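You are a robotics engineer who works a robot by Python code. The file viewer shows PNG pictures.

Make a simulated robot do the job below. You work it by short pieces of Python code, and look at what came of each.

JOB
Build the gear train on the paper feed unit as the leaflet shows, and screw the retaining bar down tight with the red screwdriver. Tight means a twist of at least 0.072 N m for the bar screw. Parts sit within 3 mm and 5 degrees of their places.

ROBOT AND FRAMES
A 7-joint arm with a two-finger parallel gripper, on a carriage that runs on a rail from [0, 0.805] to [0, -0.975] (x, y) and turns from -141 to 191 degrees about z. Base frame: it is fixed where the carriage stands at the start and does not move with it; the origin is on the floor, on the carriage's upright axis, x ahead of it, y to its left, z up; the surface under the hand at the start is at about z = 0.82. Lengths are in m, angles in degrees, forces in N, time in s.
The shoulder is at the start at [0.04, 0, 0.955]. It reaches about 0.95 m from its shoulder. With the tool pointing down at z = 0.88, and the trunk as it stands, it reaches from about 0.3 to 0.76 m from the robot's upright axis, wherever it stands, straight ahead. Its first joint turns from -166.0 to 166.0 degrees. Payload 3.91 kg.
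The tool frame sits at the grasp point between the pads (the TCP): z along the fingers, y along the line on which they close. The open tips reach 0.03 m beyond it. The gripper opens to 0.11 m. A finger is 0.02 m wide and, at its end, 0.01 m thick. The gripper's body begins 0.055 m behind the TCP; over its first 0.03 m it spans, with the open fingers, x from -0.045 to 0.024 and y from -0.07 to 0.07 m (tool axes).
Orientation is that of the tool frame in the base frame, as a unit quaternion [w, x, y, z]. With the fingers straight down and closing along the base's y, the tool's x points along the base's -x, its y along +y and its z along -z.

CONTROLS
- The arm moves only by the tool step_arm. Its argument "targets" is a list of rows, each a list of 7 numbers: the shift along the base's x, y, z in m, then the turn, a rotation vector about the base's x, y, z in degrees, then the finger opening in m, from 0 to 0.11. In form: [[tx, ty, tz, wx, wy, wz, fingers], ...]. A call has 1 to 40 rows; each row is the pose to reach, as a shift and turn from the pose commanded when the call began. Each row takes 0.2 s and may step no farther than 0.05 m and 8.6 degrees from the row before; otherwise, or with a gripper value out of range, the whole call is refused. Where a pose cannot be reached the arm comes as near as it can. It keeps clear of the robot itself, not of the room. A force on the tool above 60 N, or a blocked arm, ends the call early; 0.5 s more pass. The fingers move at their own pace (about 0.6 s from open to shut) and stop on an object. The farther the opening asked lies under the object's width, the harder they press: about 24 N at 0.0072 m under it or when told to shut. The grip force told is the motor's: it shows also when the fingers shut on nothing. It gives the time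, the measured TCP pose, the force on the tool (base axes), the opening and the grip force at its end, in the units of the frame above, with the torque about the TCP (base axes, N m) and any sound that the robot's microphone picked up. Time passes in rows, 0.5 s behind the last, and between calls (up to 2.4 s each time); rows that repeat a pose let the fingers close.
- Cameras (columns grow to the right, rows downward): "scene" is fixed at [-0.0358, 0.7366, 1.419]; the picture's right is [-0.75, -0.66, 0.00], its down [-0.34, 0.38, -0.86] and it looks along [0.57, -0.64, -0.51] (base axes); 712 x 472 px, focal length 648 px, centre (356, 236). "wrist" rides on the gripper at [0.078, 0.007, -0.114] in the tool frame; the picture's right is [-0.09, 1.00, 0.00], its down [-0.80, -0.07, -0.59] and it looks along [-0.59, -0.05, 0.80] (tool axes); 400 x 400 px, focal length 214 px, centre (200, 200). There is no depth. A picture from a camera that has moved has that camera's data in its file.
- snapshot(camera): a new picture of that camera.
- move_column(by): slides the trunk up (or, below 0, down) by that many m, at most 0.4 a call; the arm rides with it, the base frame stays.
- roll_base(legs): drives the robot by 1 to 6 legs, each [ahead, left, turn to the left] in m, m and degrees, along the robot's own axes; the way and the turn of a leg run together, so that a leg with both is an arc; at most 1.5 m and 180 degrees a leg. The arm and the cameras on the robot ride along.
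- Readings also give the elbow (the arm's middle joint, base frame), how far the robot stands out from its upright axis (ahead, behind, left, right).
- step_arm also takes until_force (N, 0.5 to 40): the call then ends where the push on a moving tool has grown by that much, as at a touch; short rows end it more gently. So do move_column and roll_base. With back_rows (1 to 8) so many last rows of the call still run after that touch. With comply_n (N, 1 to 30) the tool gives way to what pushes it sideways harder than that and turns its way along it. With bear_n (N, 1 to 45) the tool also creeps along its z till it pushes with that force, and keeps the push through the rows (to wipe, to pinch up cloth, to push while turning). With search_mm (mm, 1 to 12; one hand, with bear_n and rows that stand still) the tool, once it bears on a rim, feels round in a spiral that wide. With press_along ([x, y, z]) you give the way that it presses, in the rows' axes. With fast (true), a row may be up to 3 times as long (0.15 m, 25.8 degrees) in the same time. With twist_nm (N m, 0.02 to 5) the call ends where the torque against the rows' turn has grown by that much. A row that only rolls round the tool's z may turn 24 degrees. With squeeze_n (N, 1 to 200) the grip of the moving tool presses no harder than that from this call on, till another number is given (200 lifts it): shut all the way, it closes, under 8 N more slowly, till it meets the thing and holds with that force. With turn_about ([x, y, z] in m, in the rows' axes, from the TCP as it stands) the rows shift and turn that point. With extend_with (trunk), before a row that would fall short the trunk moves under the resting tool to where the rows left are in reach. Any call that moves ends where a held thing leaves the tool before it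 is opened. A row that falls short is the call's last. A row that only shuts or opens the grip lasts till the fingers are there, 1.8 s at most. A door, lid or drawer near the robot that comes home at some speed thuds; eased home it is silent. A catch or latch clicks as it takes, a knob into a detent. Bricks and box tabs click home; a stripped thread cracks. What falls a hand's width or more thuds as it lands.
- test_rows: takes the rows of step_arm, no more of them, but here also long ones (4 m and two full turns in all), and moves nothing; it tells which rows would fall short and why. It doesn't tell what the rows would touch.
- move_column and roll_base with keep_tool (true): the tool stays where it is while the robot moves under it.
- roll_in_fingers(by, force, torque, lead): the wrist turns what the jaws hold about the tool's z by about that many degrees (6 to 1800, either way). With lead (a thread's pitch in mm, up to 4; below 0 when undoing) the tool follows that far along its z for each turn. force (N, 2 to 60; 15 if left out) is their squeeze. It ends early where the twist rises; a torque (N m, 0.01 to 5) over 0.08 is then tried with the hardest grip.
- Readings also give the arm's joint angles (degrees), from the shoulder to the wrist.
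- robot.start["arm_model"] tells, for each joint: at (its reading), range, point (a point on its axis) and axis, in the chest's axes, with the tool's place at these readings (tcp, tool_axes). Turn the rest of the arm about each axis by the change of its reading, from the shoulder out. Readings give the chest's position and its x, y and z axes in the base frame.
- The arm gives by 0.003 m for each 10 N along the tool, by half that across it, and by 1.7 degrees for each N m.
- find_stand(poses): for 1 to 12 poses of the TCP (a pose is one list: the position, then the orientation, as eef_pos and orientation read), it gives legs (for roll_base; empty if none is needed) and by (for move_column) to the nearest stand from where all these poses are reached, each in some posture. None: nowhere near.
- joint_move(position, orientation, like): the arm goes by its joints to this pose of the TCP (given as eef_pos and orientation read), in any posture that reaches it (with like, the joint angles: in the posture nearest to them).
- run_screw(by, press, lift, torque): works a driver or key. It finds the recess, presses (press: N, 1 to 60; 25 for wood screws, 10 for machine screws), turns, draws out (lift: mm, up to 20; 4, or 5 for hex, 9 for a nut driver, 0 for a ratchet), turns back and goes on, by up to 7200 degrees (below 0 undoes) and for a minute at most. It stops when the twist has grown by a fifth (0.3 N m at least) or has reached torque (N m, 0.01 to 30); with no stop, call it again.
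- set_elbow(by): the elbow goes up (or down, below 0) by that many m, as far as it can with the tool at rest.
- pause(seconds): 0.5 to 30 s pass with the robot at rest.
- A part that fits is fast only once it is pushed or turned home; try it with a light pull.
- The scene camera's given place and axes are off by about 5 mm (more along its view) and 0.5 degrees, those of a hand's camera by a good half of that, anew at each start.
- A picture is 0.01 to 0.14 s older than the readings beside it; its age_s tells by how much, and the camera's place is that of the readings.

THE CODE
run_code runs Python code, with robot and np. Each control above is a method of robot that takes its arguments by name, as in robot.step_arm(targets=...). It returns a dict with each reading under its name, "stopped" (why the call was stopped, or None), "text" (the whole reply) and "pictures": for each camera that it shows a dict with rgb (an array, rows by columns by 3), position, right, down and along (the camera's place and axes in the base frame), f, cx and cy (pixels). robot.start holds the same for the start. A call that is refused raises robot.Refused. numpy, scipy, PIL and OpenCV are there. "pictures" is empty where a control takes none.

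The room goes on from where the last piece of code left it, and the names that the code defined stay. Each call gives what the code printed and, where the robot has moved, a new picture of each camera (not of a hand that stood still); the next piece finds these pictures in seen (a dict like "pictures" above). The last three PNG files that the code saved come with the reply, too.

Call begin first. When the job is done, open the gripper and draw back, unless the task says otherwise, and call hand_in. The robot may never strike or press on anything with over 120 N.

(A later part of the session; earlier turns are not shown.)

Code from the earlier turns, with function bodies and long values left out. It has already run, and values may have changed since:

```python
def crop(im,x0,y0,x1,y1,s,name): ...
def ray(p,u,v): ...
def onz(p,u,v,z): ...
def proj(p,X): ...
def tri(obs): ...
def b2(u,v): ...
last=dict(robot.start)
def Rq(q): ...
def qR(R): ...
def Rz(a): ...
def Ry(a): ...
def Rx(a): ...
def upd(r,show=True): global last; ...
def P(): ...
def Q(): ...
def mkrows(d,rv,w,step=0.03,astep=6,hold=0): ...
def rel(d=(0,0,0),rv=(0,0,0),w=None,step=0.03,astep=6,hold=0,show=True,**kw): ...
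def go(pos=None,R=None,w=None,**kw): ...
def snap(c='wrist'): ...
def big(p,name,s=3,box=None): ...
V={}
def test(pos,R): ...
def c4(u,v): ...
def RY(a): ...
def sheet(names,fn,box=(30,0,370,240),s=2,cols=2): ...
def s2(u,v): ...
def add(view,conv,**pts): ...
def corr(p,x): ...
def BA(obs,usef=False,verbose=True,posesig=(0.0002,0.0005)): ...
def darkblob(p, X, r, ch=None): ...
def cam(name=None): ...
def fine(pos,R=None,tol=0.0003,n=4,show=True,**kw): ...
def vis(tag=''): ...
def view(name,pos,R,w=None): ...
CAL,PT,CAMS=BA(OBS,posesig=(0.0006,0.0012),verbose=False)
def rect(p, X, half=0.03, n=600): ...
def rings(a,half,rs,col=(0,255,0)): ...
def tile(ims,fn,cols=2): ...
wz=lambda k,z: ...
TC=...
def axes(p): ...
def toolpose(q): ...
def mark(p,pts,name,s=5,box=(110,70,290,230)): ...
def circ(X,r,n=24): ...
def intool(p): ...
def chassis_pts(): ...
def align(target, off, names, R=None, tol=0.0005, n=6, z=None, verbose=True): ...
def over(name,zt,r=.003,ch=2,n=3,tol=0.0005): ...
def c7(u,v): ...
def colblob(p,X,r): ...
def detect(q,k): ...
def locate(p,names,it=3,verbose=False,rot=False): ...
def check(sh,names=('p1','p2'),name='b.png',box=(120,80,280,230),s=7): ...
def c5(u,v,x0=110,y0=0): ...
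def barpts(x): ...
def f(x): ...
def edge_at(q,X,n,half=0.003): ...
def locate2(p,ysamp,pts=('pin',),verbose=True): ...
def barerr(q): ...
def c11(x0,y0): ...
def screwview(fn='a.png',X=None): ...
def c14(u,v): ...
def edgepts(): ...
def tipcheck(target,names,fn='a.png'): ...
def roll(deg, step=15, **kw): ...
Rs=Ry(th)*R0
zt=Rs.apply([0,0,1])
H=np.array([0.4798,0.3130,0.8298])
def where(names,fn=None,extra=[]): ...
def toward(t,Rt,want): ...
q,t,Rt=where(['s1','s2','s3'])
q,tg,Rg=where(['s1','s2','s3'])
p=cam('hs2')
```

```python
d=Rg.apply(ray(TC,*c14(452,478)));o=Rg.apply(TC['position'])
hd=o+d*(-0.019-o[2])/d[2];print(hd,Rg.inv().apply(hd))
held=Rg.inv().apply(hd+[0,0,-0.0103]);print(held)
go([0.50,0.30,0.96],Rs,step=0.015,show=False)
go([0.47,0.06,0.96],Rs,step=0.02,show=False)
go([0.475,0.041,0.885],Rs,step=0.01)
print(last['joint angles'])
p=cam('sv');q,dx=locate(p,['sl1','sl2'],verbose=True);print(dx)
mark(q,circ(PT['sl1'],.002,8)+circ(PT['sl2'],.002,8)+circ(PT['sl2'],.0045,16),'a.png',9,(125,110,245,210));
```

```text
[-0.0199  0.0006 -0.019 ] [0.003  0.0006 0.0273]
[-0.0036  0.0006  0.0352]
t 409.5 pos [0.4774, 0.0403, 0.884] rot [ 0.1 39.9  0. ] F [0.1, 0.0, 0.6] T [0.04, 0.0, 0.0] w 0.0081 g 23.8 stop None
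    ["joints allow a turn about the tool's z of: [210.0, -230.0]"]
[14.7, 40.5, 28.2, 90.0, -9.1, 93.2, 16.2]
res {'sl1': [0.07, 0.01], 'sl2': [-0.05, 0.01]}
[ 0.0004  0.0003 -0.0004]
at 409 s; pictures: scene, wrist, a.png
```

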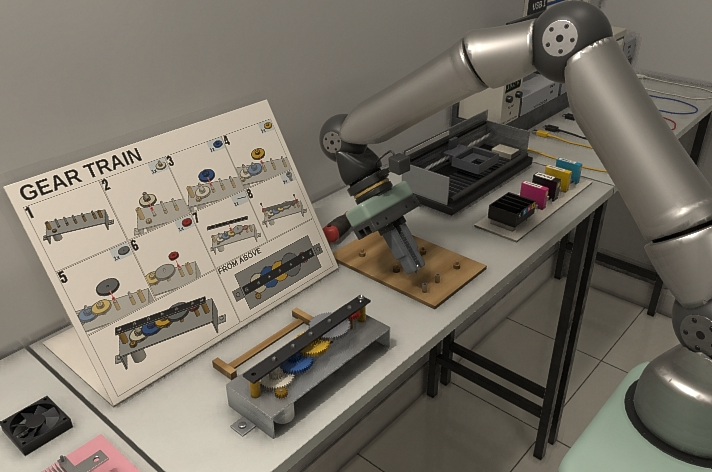

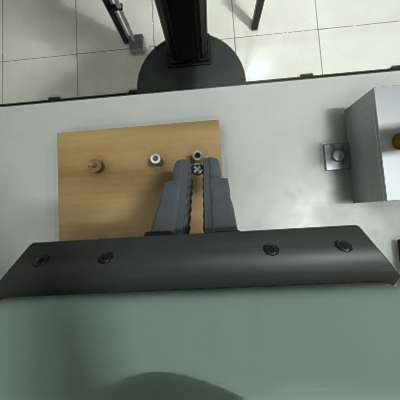

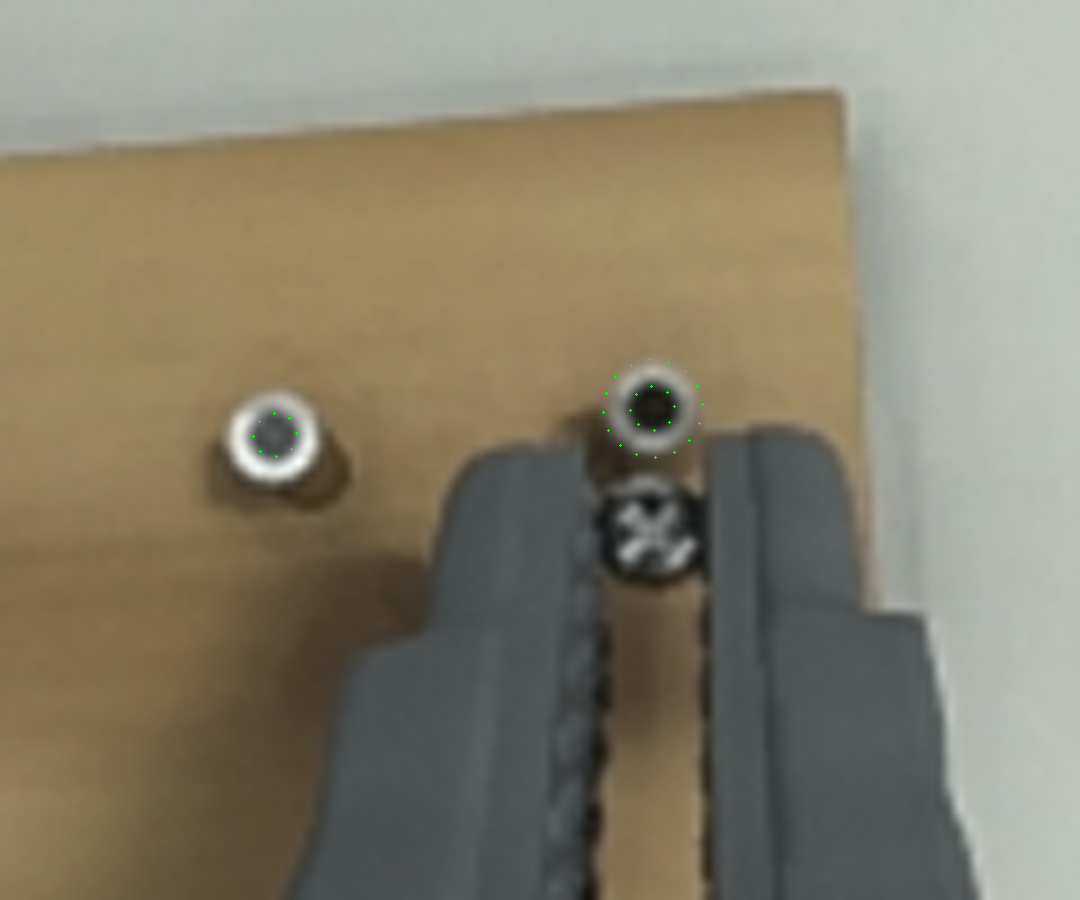

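```python
q,t,Rt=align(PT['sl2'],held,['sl1'],R=None,z=0.8735,tol=0.0003,n=9)
rel([0,0,-0.010],step=0.0007,until_force=2.5,hold=1)
q,t,Rt=tipcheck(PT['sl2'],['sl1'])
big(snap('scene'),'b.png',14,(395,240,465,305))
```

```text
0 err mm [-16.63  -0.66 -10.86] tcp [0.4759 0.041  0.8844] rot [0. 0. 0.] dx [ 0.5  0.4 -0.2]
1 err mm [-1.07  0.58 -1.84] tcp [0.4604 0.0397 0.8753] rot [0. 0. 0.] dx [ 1.1  1.2 -0.3]
2 err mm [ 0.47 -0.49  0.59] tcp [0.4588 0.0407 0.8729] rot [0. 0. 0.] dx [ 0.6 -0.1 -0.1]
3 err mm [ 0.59 -0.49 -0.44] tcp [0.4587 0.0407 0.8739] rot [0. 0. 0.] dx [ 0.2 -0.  -0. ]
4 err mm [ 0.22 -0.57  1.2 ] tcp [0.4591 0.0408 0.8723] rot [0. 0. 0.] dx [-0.9 -0.   0.1]
5 err mm [-0.58  0.06 -0.06] tcp [0.4599 0.0402 0.8736] rot [0. 0. 0.] dx [-0.5 -0.   0.1]
6 err mm [0.01 0.51 0.28] tcp [0.4593 0.0398 0.8732] rot [0. 0. 0.] dx [ 0.8  0.7 -0.3]
7 err mm [ 0.71 -0.35 -0.51] tcp [0.4586 0.0406 0.874 ] rot [0. 0. 0.] dx [ 0.8  0.9 -0.3]
8 err mm [-0.77 -0.33  0.34] tcp [0.4601 0.0406 0.8732] rot [0. 0. 0.] dx [-0.1  0.2 -0. ]
t 417.5 pos [0.459, 0.0397, 0.863] rot [ 0.4 40.  -0.1] F [-0.3, -0.3, 0.0] T [0.01, 0.0, -0.01] w 0.0081 g 23.5 stop None
    ["joints allow a turn about the tool's z of: [220.0, -230.0]"]
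tcp [0.4591 0.0406 0.8631] tip-hole [-0.16  0.35 -7.3 ]
at 418 s; pictures: scene, wrist, a.png, b.png
```

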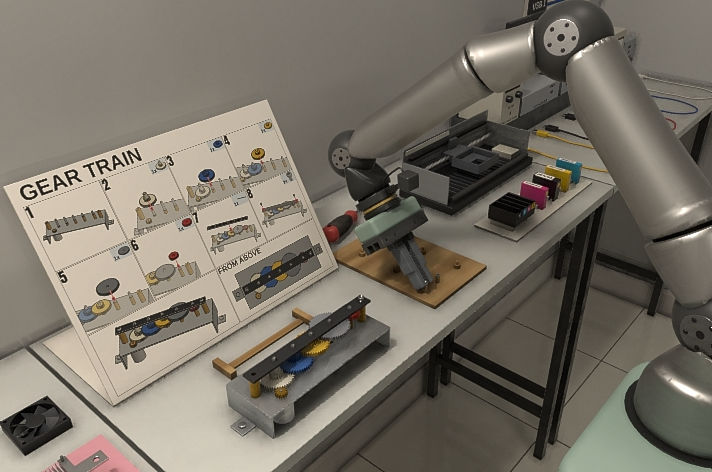

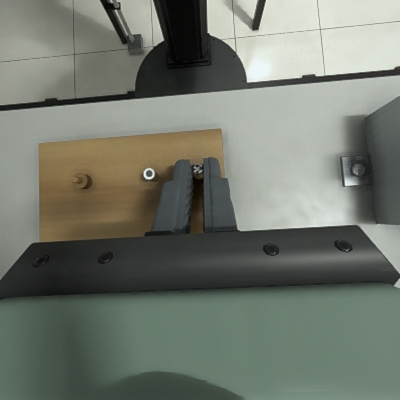

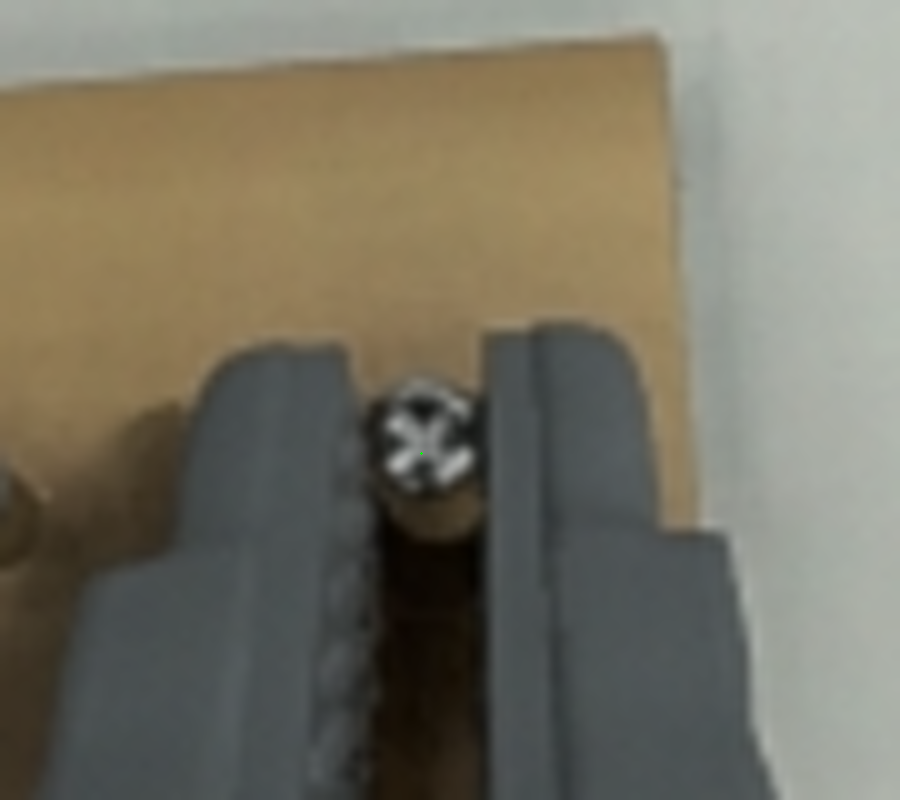

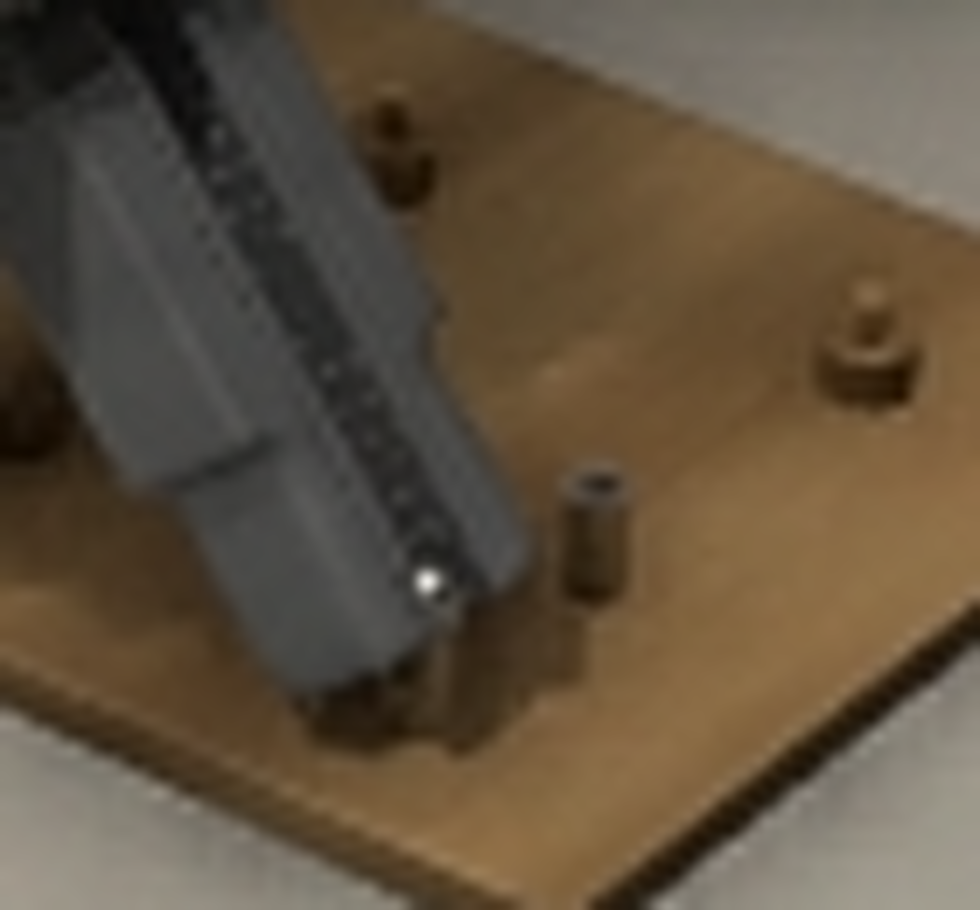

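```python
rel(w=0.022,hold=2)
rel([0.004,0,0.03],step=0.006,show=False)
go([0.4394,0.0405,0.90],RY(0),step=0.01,show=False)
go([0.4394,0.0403,0.881],RY(0),step=0.005)
p=cam('s2s');q,dx=locate(p,['sl1']);t,Rt=toolpose(q);print(t,dx)
mark(q,circ(PT['sl2'],.004,16)+circ(PT['sl2']+[0,0,0.003],.0045,16),'a.png',14,(165,135,230,200));
big(snap('scene'),'b.png',14,(395,240,465,305))
```

```text
t 418.5 pos [0.459, 0.0396, 0.863] rot [ 0.4 40.  -0.1] F [0.0, 0.2, -0.3] T [0.01, 0.01, 0.03] w 0.0221 g 0.0 stop None
    ['mean force: [-0.04, -0.04, 0.04]', "joints allow a turn about the tool's z of: [220.0, -230.0]"]
t 423.1 pos [0.44, 0.0405, 0.8817] rot [0.1 0.2 0.5] F [0.4, -0.3, -0.3] T [-0.01, -0.03, -0.02] w 0.0221 g 0.2 stop None
    ["joints allow a turn about the tool's z of: [170.0, -240.0]"]
[0.4398 0.0417 0.8815] [-0.001   0.0005 -0.0005]
at 423 s; pictures: scene, wrist, a.png, b.png
```

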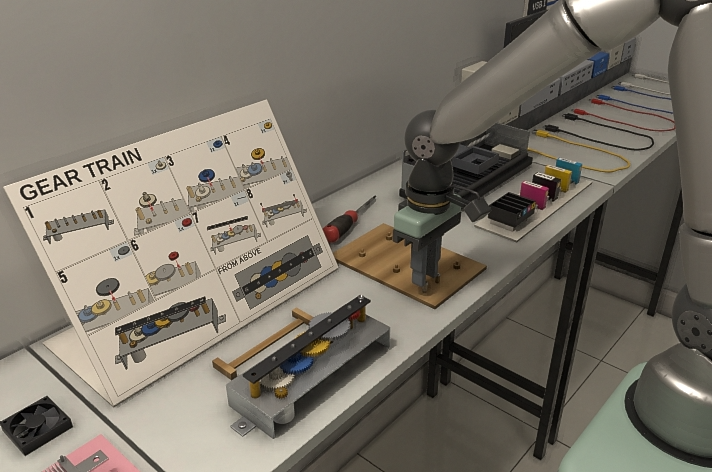

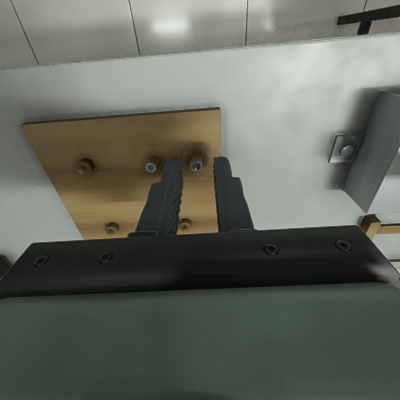

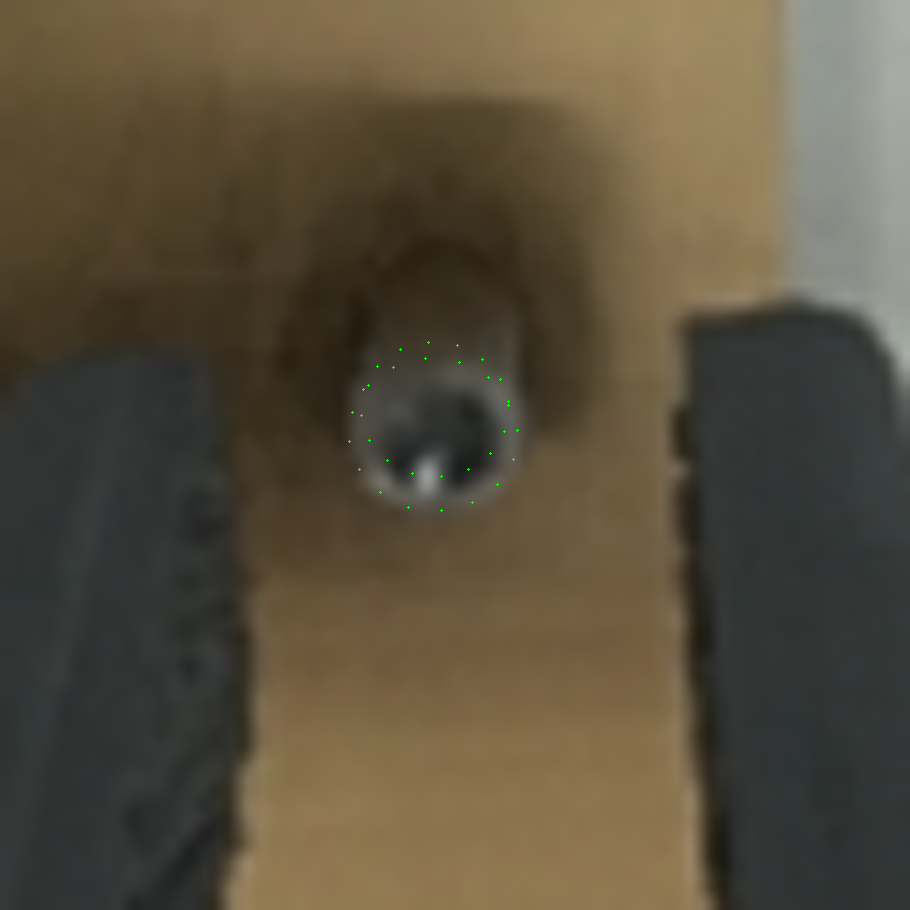

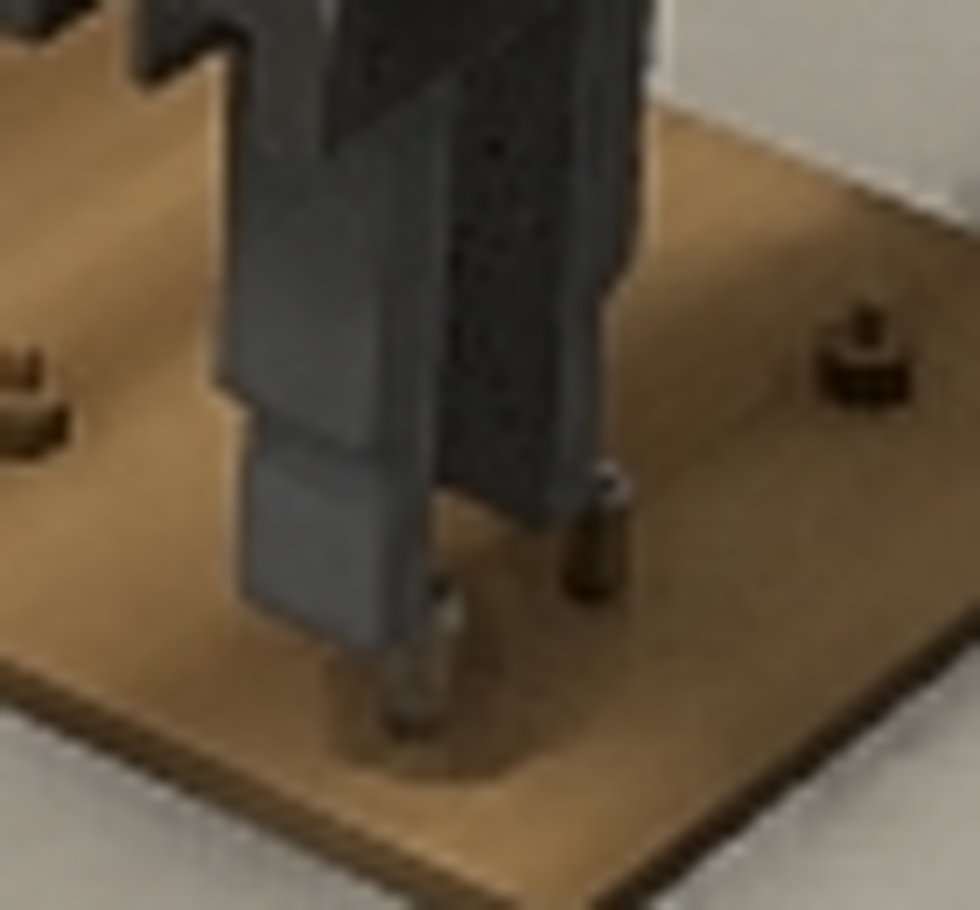

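```python
q,t,Rt=align(PT['sl2'],np.array([0,0.0006,0.028]),['sl1'],R=RY(0),z=0.8715,tol=0.0004,n=7)
mark(intool(q),circ([0,0.0006,0.0277],.0045,16),'a.png',14,(165,135,230,200));
```

```text
0 err mm [-0.27 -1.44 -9.99] tcp [0.4397 0.0417 0.8815] rot [-0.15 -0.1  -0.39] dx [-1.   0.5 -0.5]
1 err mm [ 0.92 -0.45 -0.04] tcp [0.4386 0.0407 0.8715] rot [-0.08 -0.29  0.1 ] dx [-0.6  0.8 -0.5]
2 err mm [ 0.39  0.28 -0.52] tcp [0.4391 0.04   0.872 ] rot [-0.08 -0.2   0.04] dx [-1.5 -0.2 -0.3]
at 424 s; pictures: scene, wrist, a.png
```

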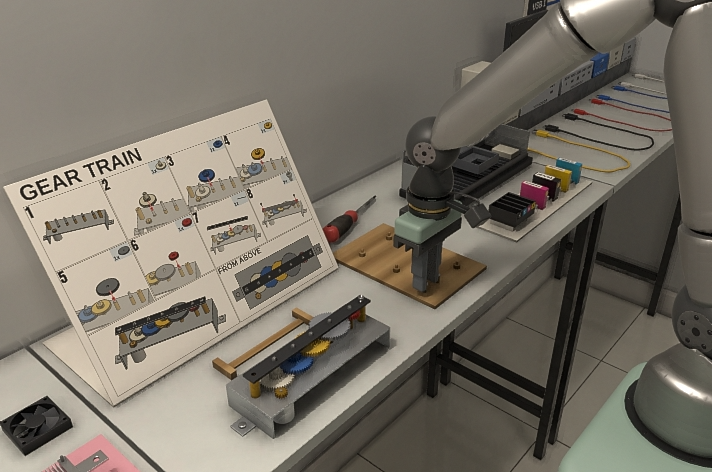

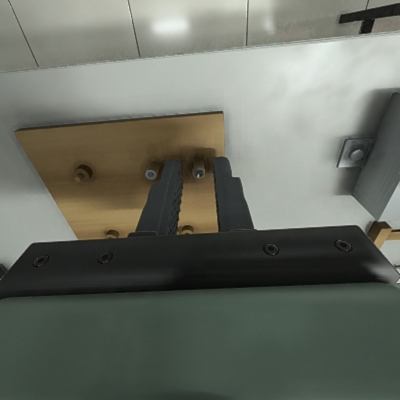

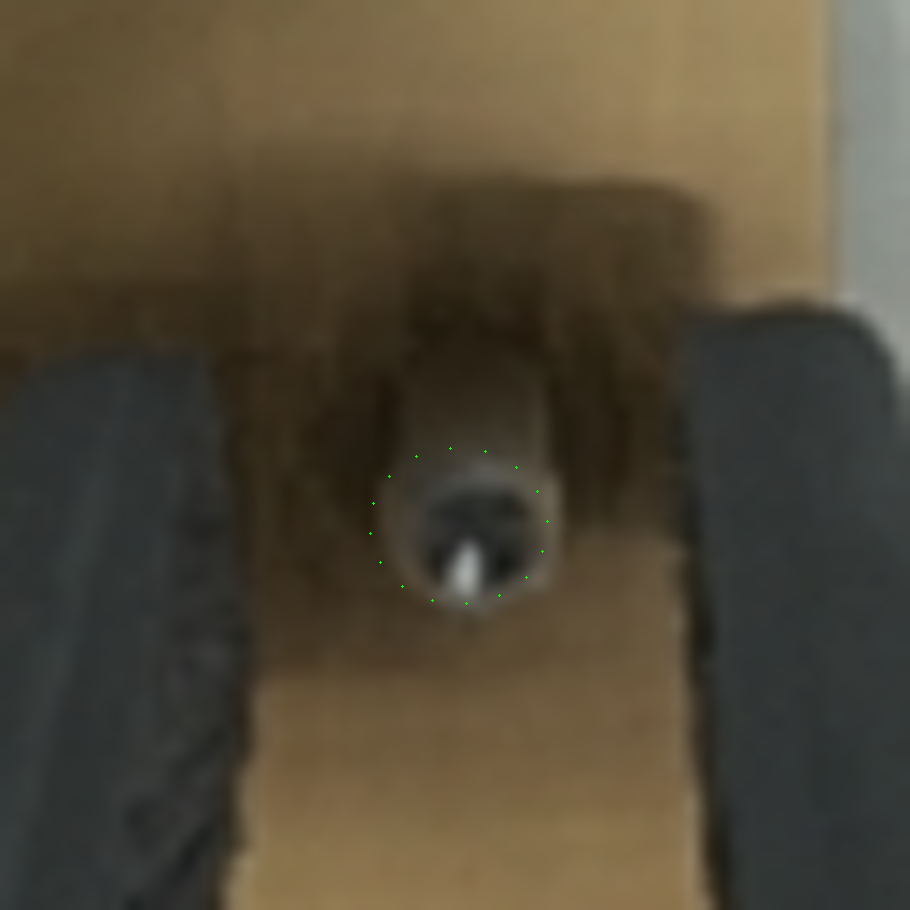

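```python
rel([0.0002,0.0008,-0.0006],w=0.014,hold=1,show=False)
rel(w=0.0,hold=2)
zg=P()[2]
rel([0,0,0.014],step=0.002,until_force=8)
go([0.44,0.11,0.93],RY(0),step=0.015)
p,t,R=screwview(X=0.0275)
```

```text
t 425.6 pos [0.44, 0.0423, 0.8706] rot [0.2 0.2 0. ] F [0.0, -0.8, -0.7] T [0.0, 0.02, 0.0] w 0.0078 g 24.1 stop None
    ['mean force: [0.1, 0.3, 0.1]', "joints allow a turn about the tool's z of: [170.0, -240.0]"]
t 427.3 pos [0.4404, 0.0394, 0.8836] rot [ 0.2  0.2 -0.1] F [0.6, 0.0, -0.1] T [-0.01, 0.01, -0.01] w 0.0078 g 24.2 stop None
    ["joints allow a turn about the tool's z of: [170.0, -240.0]"]
t 428.9 pos [0.4415, 0.1116, 0.9298] rot [-0.3 -0.2  0. ] F [-0.2, -0.5, -0.5] T [-0.04, -0.01, -0.02] w 0.0078 g 23.6 stop None
    ["joints allow a turn about the tool's z of: [150.0, -250.0]"]
t [0.4396 0.1123 0.9305] [0.4415 0.1116 0.9298]
at 429 s; pictures: scene, wrist, a.png
```

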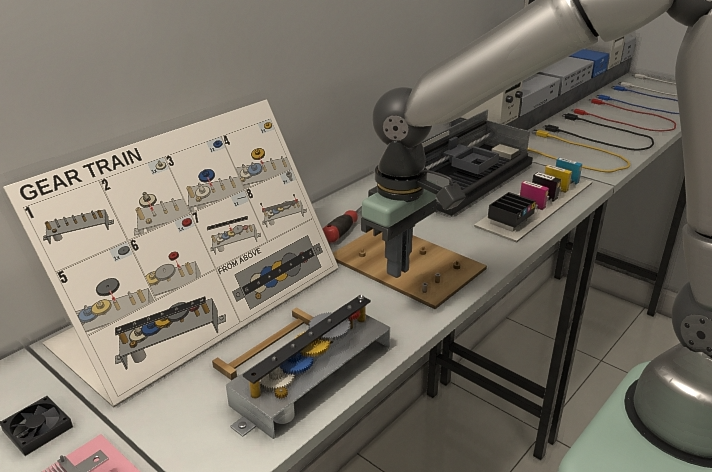

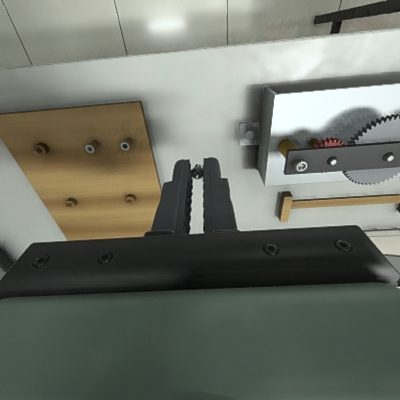

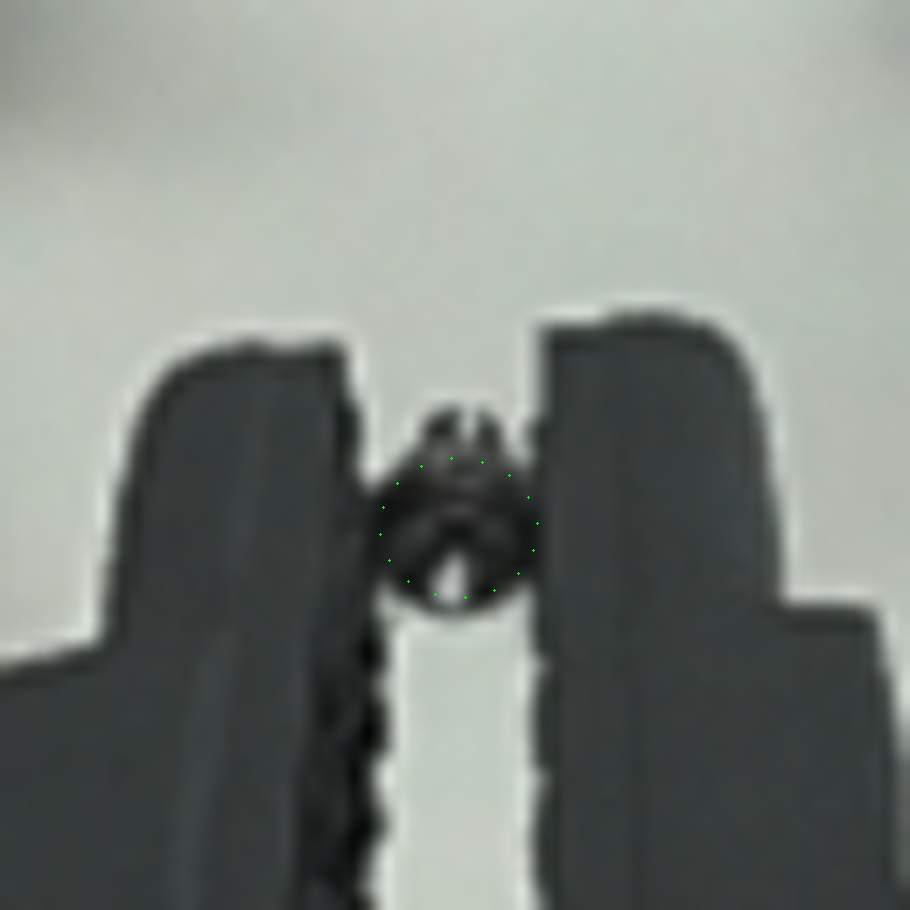

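```python
held=np.array([0.0001,0.0007,0.0379])
go([0.445,0.13,0.955],RY(0),show=False)
go([0.445,0.385,0.955],RY(0),show=False)
go([0.445,0.385,0.934],RY(0),step=0.005,show=False)
p=cam('is2');N=['s1','s2','s3','s4']
q,dx=locate(p,N,verbose=True);print(dx)
mark(q,edgepts()+chassis_pts(),'a.png',5,(20,60,280,230));
```

```text
res {'s1': [0.01, -0.11], 's2': [-0.05, 0.06], 's3': [0.03, -0.02], 's4': [0.04, 0.03]}
[-0.0003  0.0005 -0.0013]
at 433 s; pictures: scene, wrist, a.png
```

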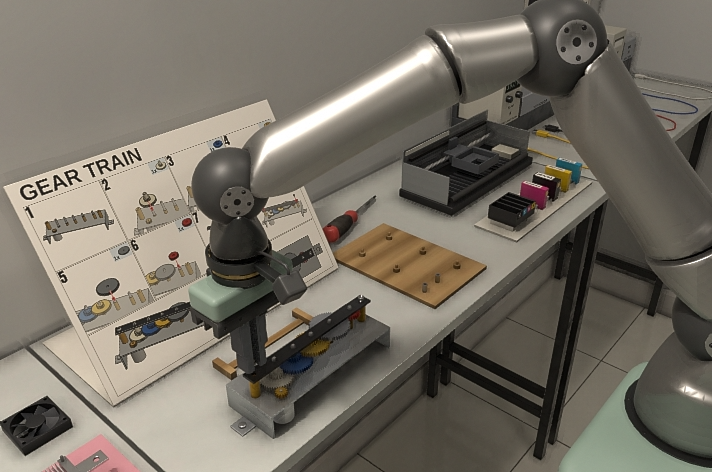

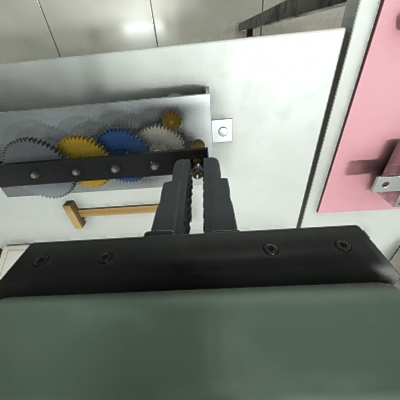

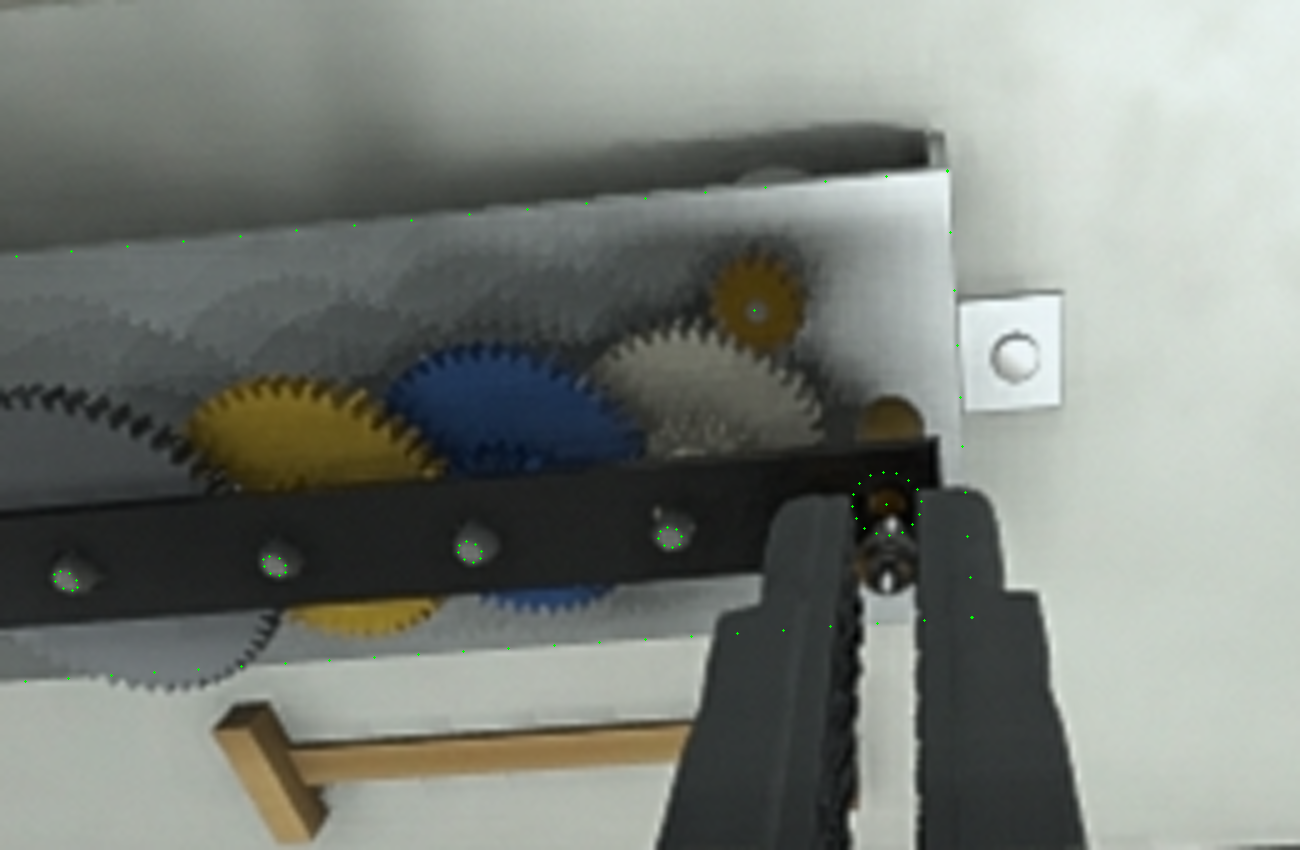

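```python
tgt=PT['p1']+[-0.0003,0.0001,0]
q,t,Rt=align(tgt,held,N,R=RY(0),z=0.9272,tol=0.0003,n=9)
rel([0,0,-0.011],step=0.0007,until_force=3,hold=1)
q,t,Rt=tipcheck(PT['p1'],N)
rel(hold=4,bear_n=3)
q,t,Rt=tipcheck(PT['p1'],N)
```

```text
0 err mm [ 1.17 -0.89 -7.39] tcp [0.4436 0.386  0.9346] rot [0.29 0.14 0.13] dx [-0.3  0.5 -1.3]
1 err mm [ 0.37  0.5  -0.56] tcp [0.4445 0.3846 0.9278] rot [0.31 0.03 0.22] dx [-1.3  1.3 -0.3]
2 err mm [ 0.57 -1.1   0.39] tcp [0.4442 0.3861 0.9268] rot [0.17 0.17 0.11] dx [-0.6  0.1 -0.3]
3 err mm [-0.54  0.08 -0.12] tcp [0.4454 0.385  0.9273] rot [0.23 0.05 0.19] dx [0.3 1.7 0.7]
4 err mm [-0.26 -0.26  0.32] tcp [0.4451 0.3853 0.9269] rot [0.22 0.17 0.15] dx [-0.6  1.1 -0.4]
t 438.5 pos [0.4445, 0.3822, 0.921] rot [-0.2  0.  -0.1] F [-0.9, 0.4, -1.2] T [0.03, -0.01, 0.0] w 0.0078 g 24.1 stop stopped in row 13: the force on the tool changed by as much as was asked; the commanded pose now lies on the row's line, as far along as the tool got
    ["joints allow a turn about the tool's z of: [130.0, -260.0]", "stopped in row 13: the force on the tool changed by as much as was asked; the commanded pose now lies on the row's line, as far along as the tool got"]
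tcp [0.4445 0.3855 0.9212] tip-hole [-0.66  0.52 -1.8 ]
t 439.7 pos [0.4445, 0.3822, 0.921] rot [-0.2 -0.1 -0.1] F [-0.8, -0.5, 3.8] T [0.0, 0.02, 0.03] w 0.0078 g 24.3 stop None
    ['mean force: [0.09, -0.18, 2.75]', "joints allow a turn about the tool's z of: [170.0, -260.0]"]
tcp [0.4446 0.3854 0.921 ] tip-hole [-0.57  0.43 -1.96]
at 440 s; pictures: scene, wrist, a.png
```

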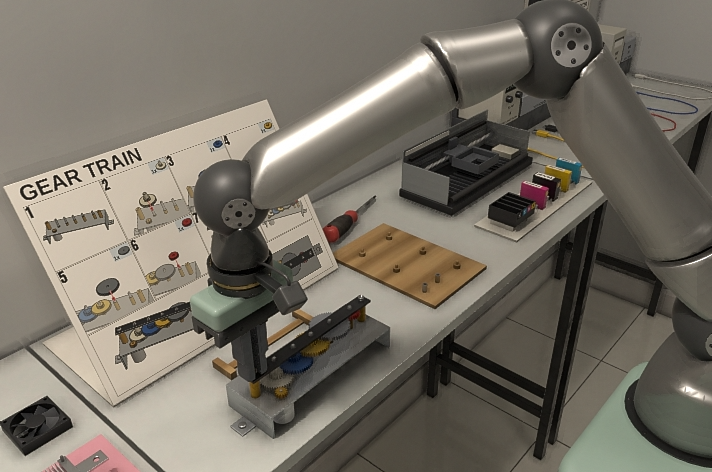

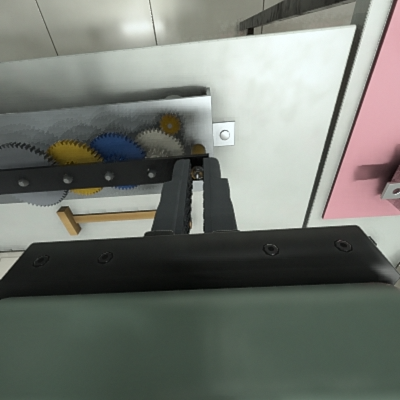

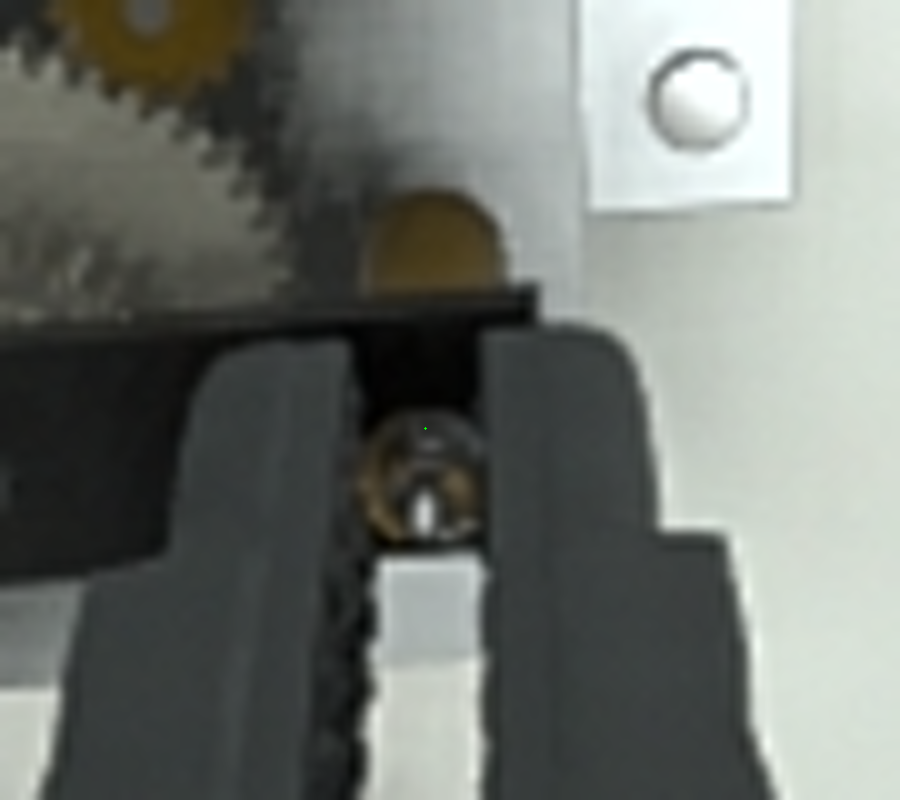

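```python
rel(rv=(0,0,-120),astep=6,bear_n=3,hold=1)
rel([0,0,0.002],step=0.0005,until_force=2.5)
rel([0,0,0.0013],hold=3)
rel([0,0,-0.0013],hold=3)
```

```text
t 444.1 pos [0.4444, 0.3819, 0.9207] rot [  -0.3    0.1 -120.1] F [0.3, 0.1, 3.4] T [0.01, -0.02, -0.01] w 0.0078 g 24.2 stop None
    ["joints allow a turn about the tool's z of: [10.0, -360.0]"]
t 445.6 pos [0.4445, 0.3819, 0.9207] rot [  -0.4    0.1 -120. ] F [-0.3, 1.1, 0.2] T [0.02, 0.05, 0.01] w 0.0078 g 24.1 stop stopped in row 4: the force on the tool changed by as much as was asked; the commanded pose now lies on the row's line, as far along as the tool got
    ["joints allow a turn about the tool's z of: [10.0, -360.0]", "stopped in row 4: the force on the tool changed by as much as was asked; the commanded pose now lies on the row's line, as far along as the tool got"]
t 446.5 pos [0.4446, 0.3819, 0.9208] rot [  -0.6    0.3 -120. ] F [-4.0, -0.3, -2.2] T [-0.03, 0.07, 0.0] w 0.0078 g 23.7 stop None
    ['mean force: [-3.23, -0.33, -1.84]', "joints allow a turn about the tool's z of: [10.0, -360.0]"]
t 447.4 pos [0.4446, 0.3819, 0.9208] rot [  -0.6    0.3 -120. ] F [-3.3, 0.3, -1.1] T [-0.02, 0.05, 0.01] w 0.0078 g 24.2 stop None
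    ['mean force: [-3.41, 0.05, -1.88]', "joints allow a turn about the tool's z of: [10.0, -360.0]"]
at 447 s; pictures: scene, wrist
```

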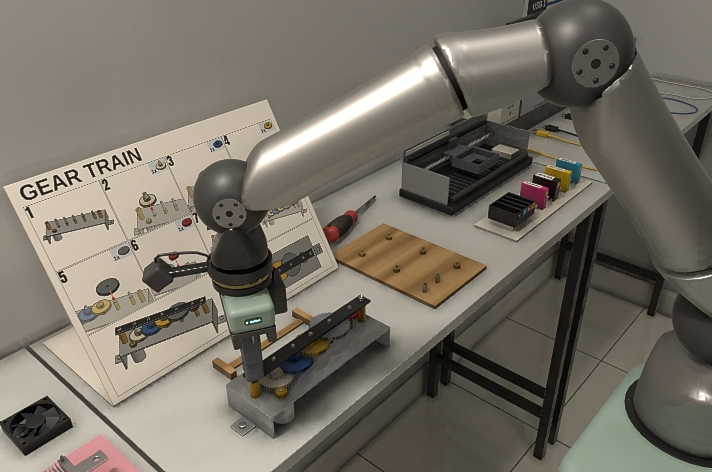

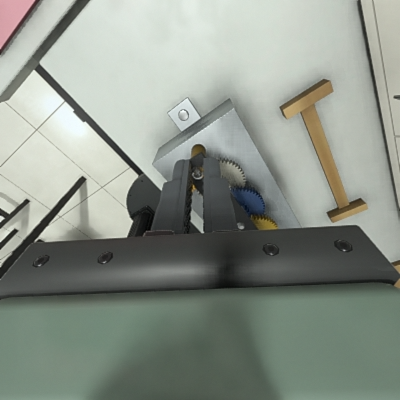

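```python
rel([-0.0004,0,-0.0003],show=False)
rel(w=0.014,hold=2)
roll(120);roll(120)
rel(w=0.0,hold=2,squeeze_n=15)
roll(-120,step=8,bear_n=2);roll(-120,step=8,bear_n=2)
rel([0,0,0.002],step=0.0007,hold=3)
rel([0,0,-0.0012],hold=1)
rel(w=0.015,hold=2,squeeze_n=200)
rel([0,0,0.03],step=0.006)
go([0.445,0.33,0.945],RY(0),w=0.07,show=False)
view('as2',[0.48,0.29,0.95],RY(0))
big(V['as2'],'a.png',4,(30,30,370,200))
big(snap('scene'),'b.png',7,(225,275,395,425))
```

```text
t 448.7 pos [0.4444, 0.382, 0.9207] rot [  -0.3    0.3 -120.2] F [-0.1, 0.5, -0.6] T [-0.02, 0.0, -0.02] w 0.0139 g 0.0 stop None
    ['mean force: [-0.09, 0.31, 0.21]', "joints allow a turn about the tool's z of: [10.0, -360.0]"]
t 450.8 pos [0.4446, 0.383, 0.9217] rot [0.2 0.3 0.3] F [-0.7, -0.7, 0.0] T [0.01, 0.02, 0.03] w 0.0139 g 0.0 stop None
    ["joints allow a turn about the tool's z of: [130.0, -260.0]"]
t 452.9 pos [0.4453, 0.384, 0.9213] rot [  0.6  -0.1 120.3] F [-0.3, -0.6, -0.3] T [0.01, 0.0, 0.01] w 0.0139 g 0.1 stop None
    ["joints allow a turn about the tool's z of: [250.0, -140.0]"]
t 453.8 pos [0.4452, 0.3841, 0.9215] rot [  0.7  -0.  120. ] F [0.2, -0.1, 0.4] T [-0.02, 0.01, -0.03] w 0.0081 g 15.8 stop None
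    ['mean force: [-0.48, -0.02, -0.06]', "joints allow a turn about the tool's z of: [250.0, -140.0]"]
t 457.3 pos [0.4458, 0.3837, 0.9211] rot [ 0.1  0.1 -0.1] F [2.0, -1.0, 2.0] T [-0.06, -0.04, 0.02] w 0.0081 g 16.3 stop None
    ["joints allow a turn about the tool's z of: [130.0, -260.0]"]
t 460.7 pos [0.4446, 0.3837, 0.92] rot [  -0.3   -0.1 -120.3] F [0.3, -4.2, 2.2] T [-0.09, -0.02, 0.02] w 0.0081 g 16.0 stop None
    ["joints allow a turn about the tool's z of: [10.0, -360.0]"]
t 461.9 pos [0.4447, 0.3837, 0.92] rot [  -0.3   -0.1 -120.3] F [1.1, -3.4, 0.4] T [-0.07, -0.04, -0.01] w 0.0081 g 16.0 stop None
    ['mean force: [0.67, -3.36, 0.21]', "joints allow a turn about the tool's z of: [10.0, -360.0]"]
t 462.4 pos [0.4446, 0.3837, 0.92] rot [  -0.3   -0.1 -120.3] F [1.3, -2.9, 0.5] T [-0.14, 0.02, 0.0] w 0.0081 g 16.0 stop None
    ["joints allow a turn about the tool's z of: [10.0, -360.0]"]
t 463.4 pos [0.4444, 0.3842, 0.9201] rot [   0.3    0.6 -119.8] F [0.9, -0.4, -1.1] T [-0.02, 0.02, -0.03] w 0.015 g 0.0 stop None
    ['mean force: [0.21, -0.66, 0.26]', "joints allow a turn about the tool's z of: [10.0, -360.0]"]
t 464.8 pos [0.4476, 0.3839, 0.9531] rot [   0.3    0.6 -119.8] F [-0.2, 0.2, -0.4] T [-0.02, -0.01, 0.01] w 0.015 g 0.1 stop None
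    ["joints allow a turn about the tool's z of: [10.0, -360.0]"]
as2 [0.48   0.2895 0.951 ] None
at 470 s; pictures: scene, wrist, a.png, b.png
```

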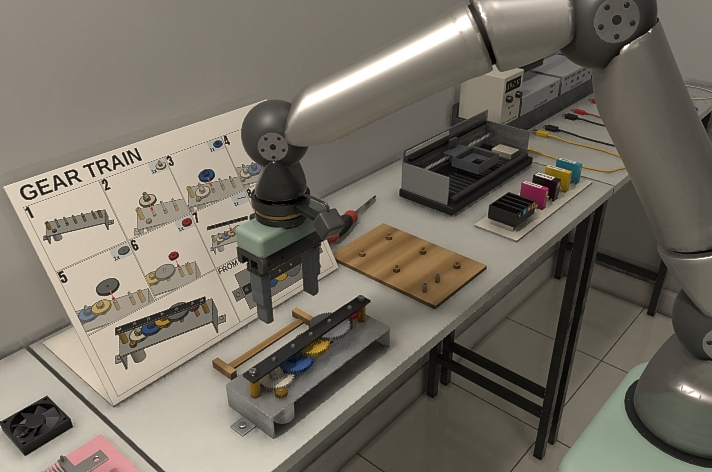

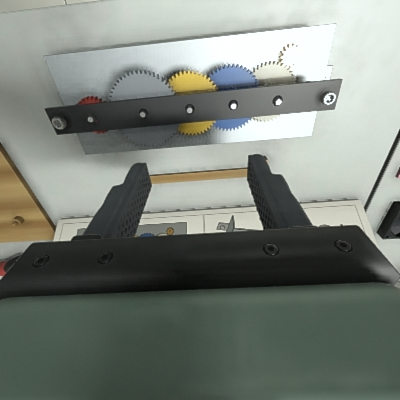

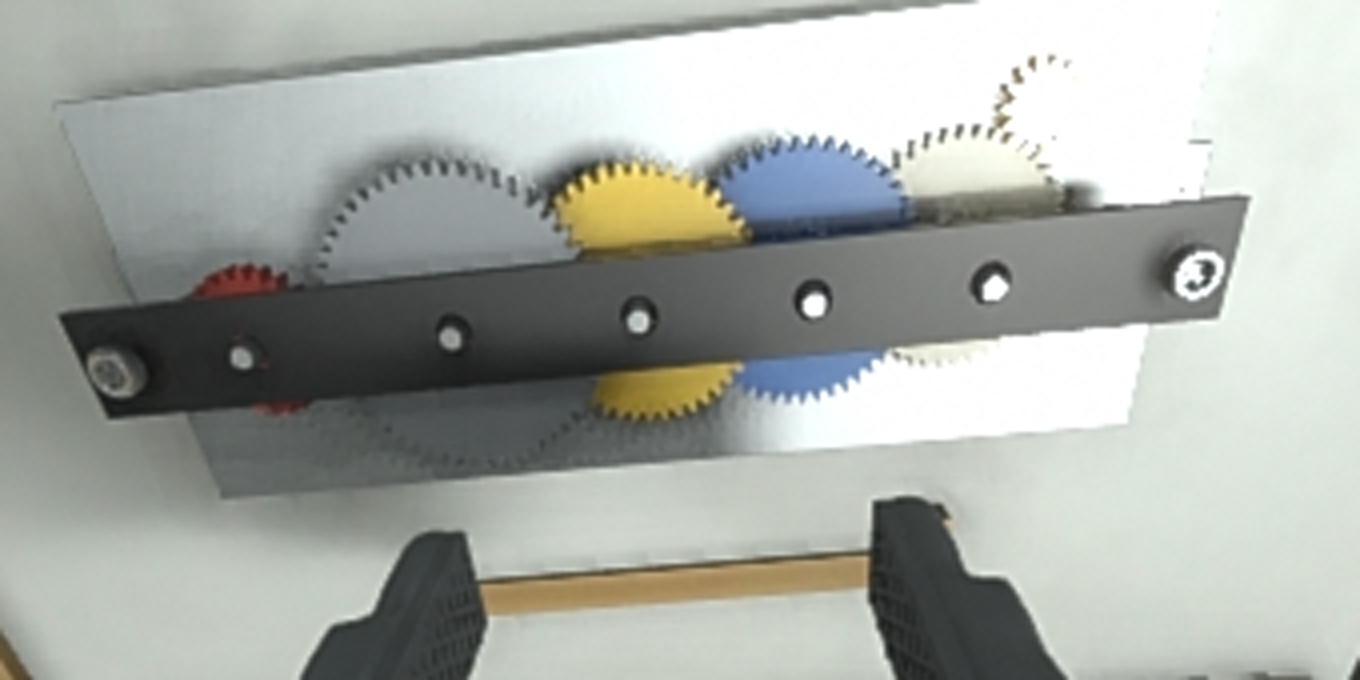

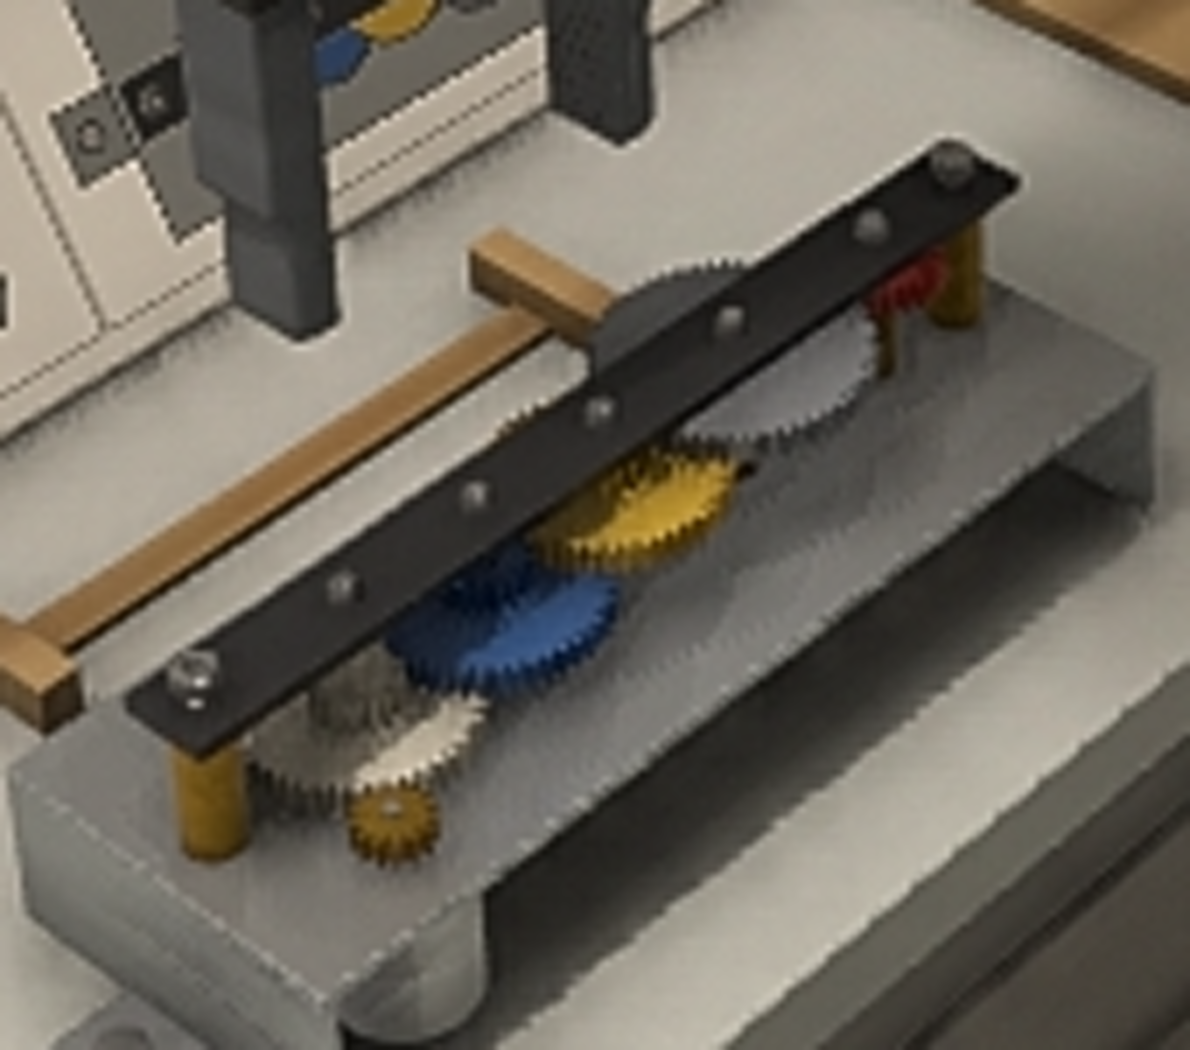

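```python
go([0.50,0.05,1.0],RY(0),w=0.09,show=False)
view('d0',[0.66,-0.06,0.97],RY(0))
view('d1',[0.69,-0.03,0.95],RY(100))
view('d2',[0.70,-0.09,0.93],RY(100))
big(V['d0'],'a.png',4,(30,30,370,230));big(V['d1'],'b.png',5,(90,0,310,230));big(V['d2'],'c.png',5,(90,0,310,230))
print(last['joint angles'])
```

```text
d0 [ 0.6615 -0.0613  0.9707] None
d1 [ 0.6899 -0.0299  0.95  ] None
d2 [ 0.7    -0.0897  0.9284] None
[21.5, 50.8, 31.1, 55.6, -23.9, 78.9, -95.9]
at 479 s; pictures: scene, wrist, a.png, b.png, c.png
```

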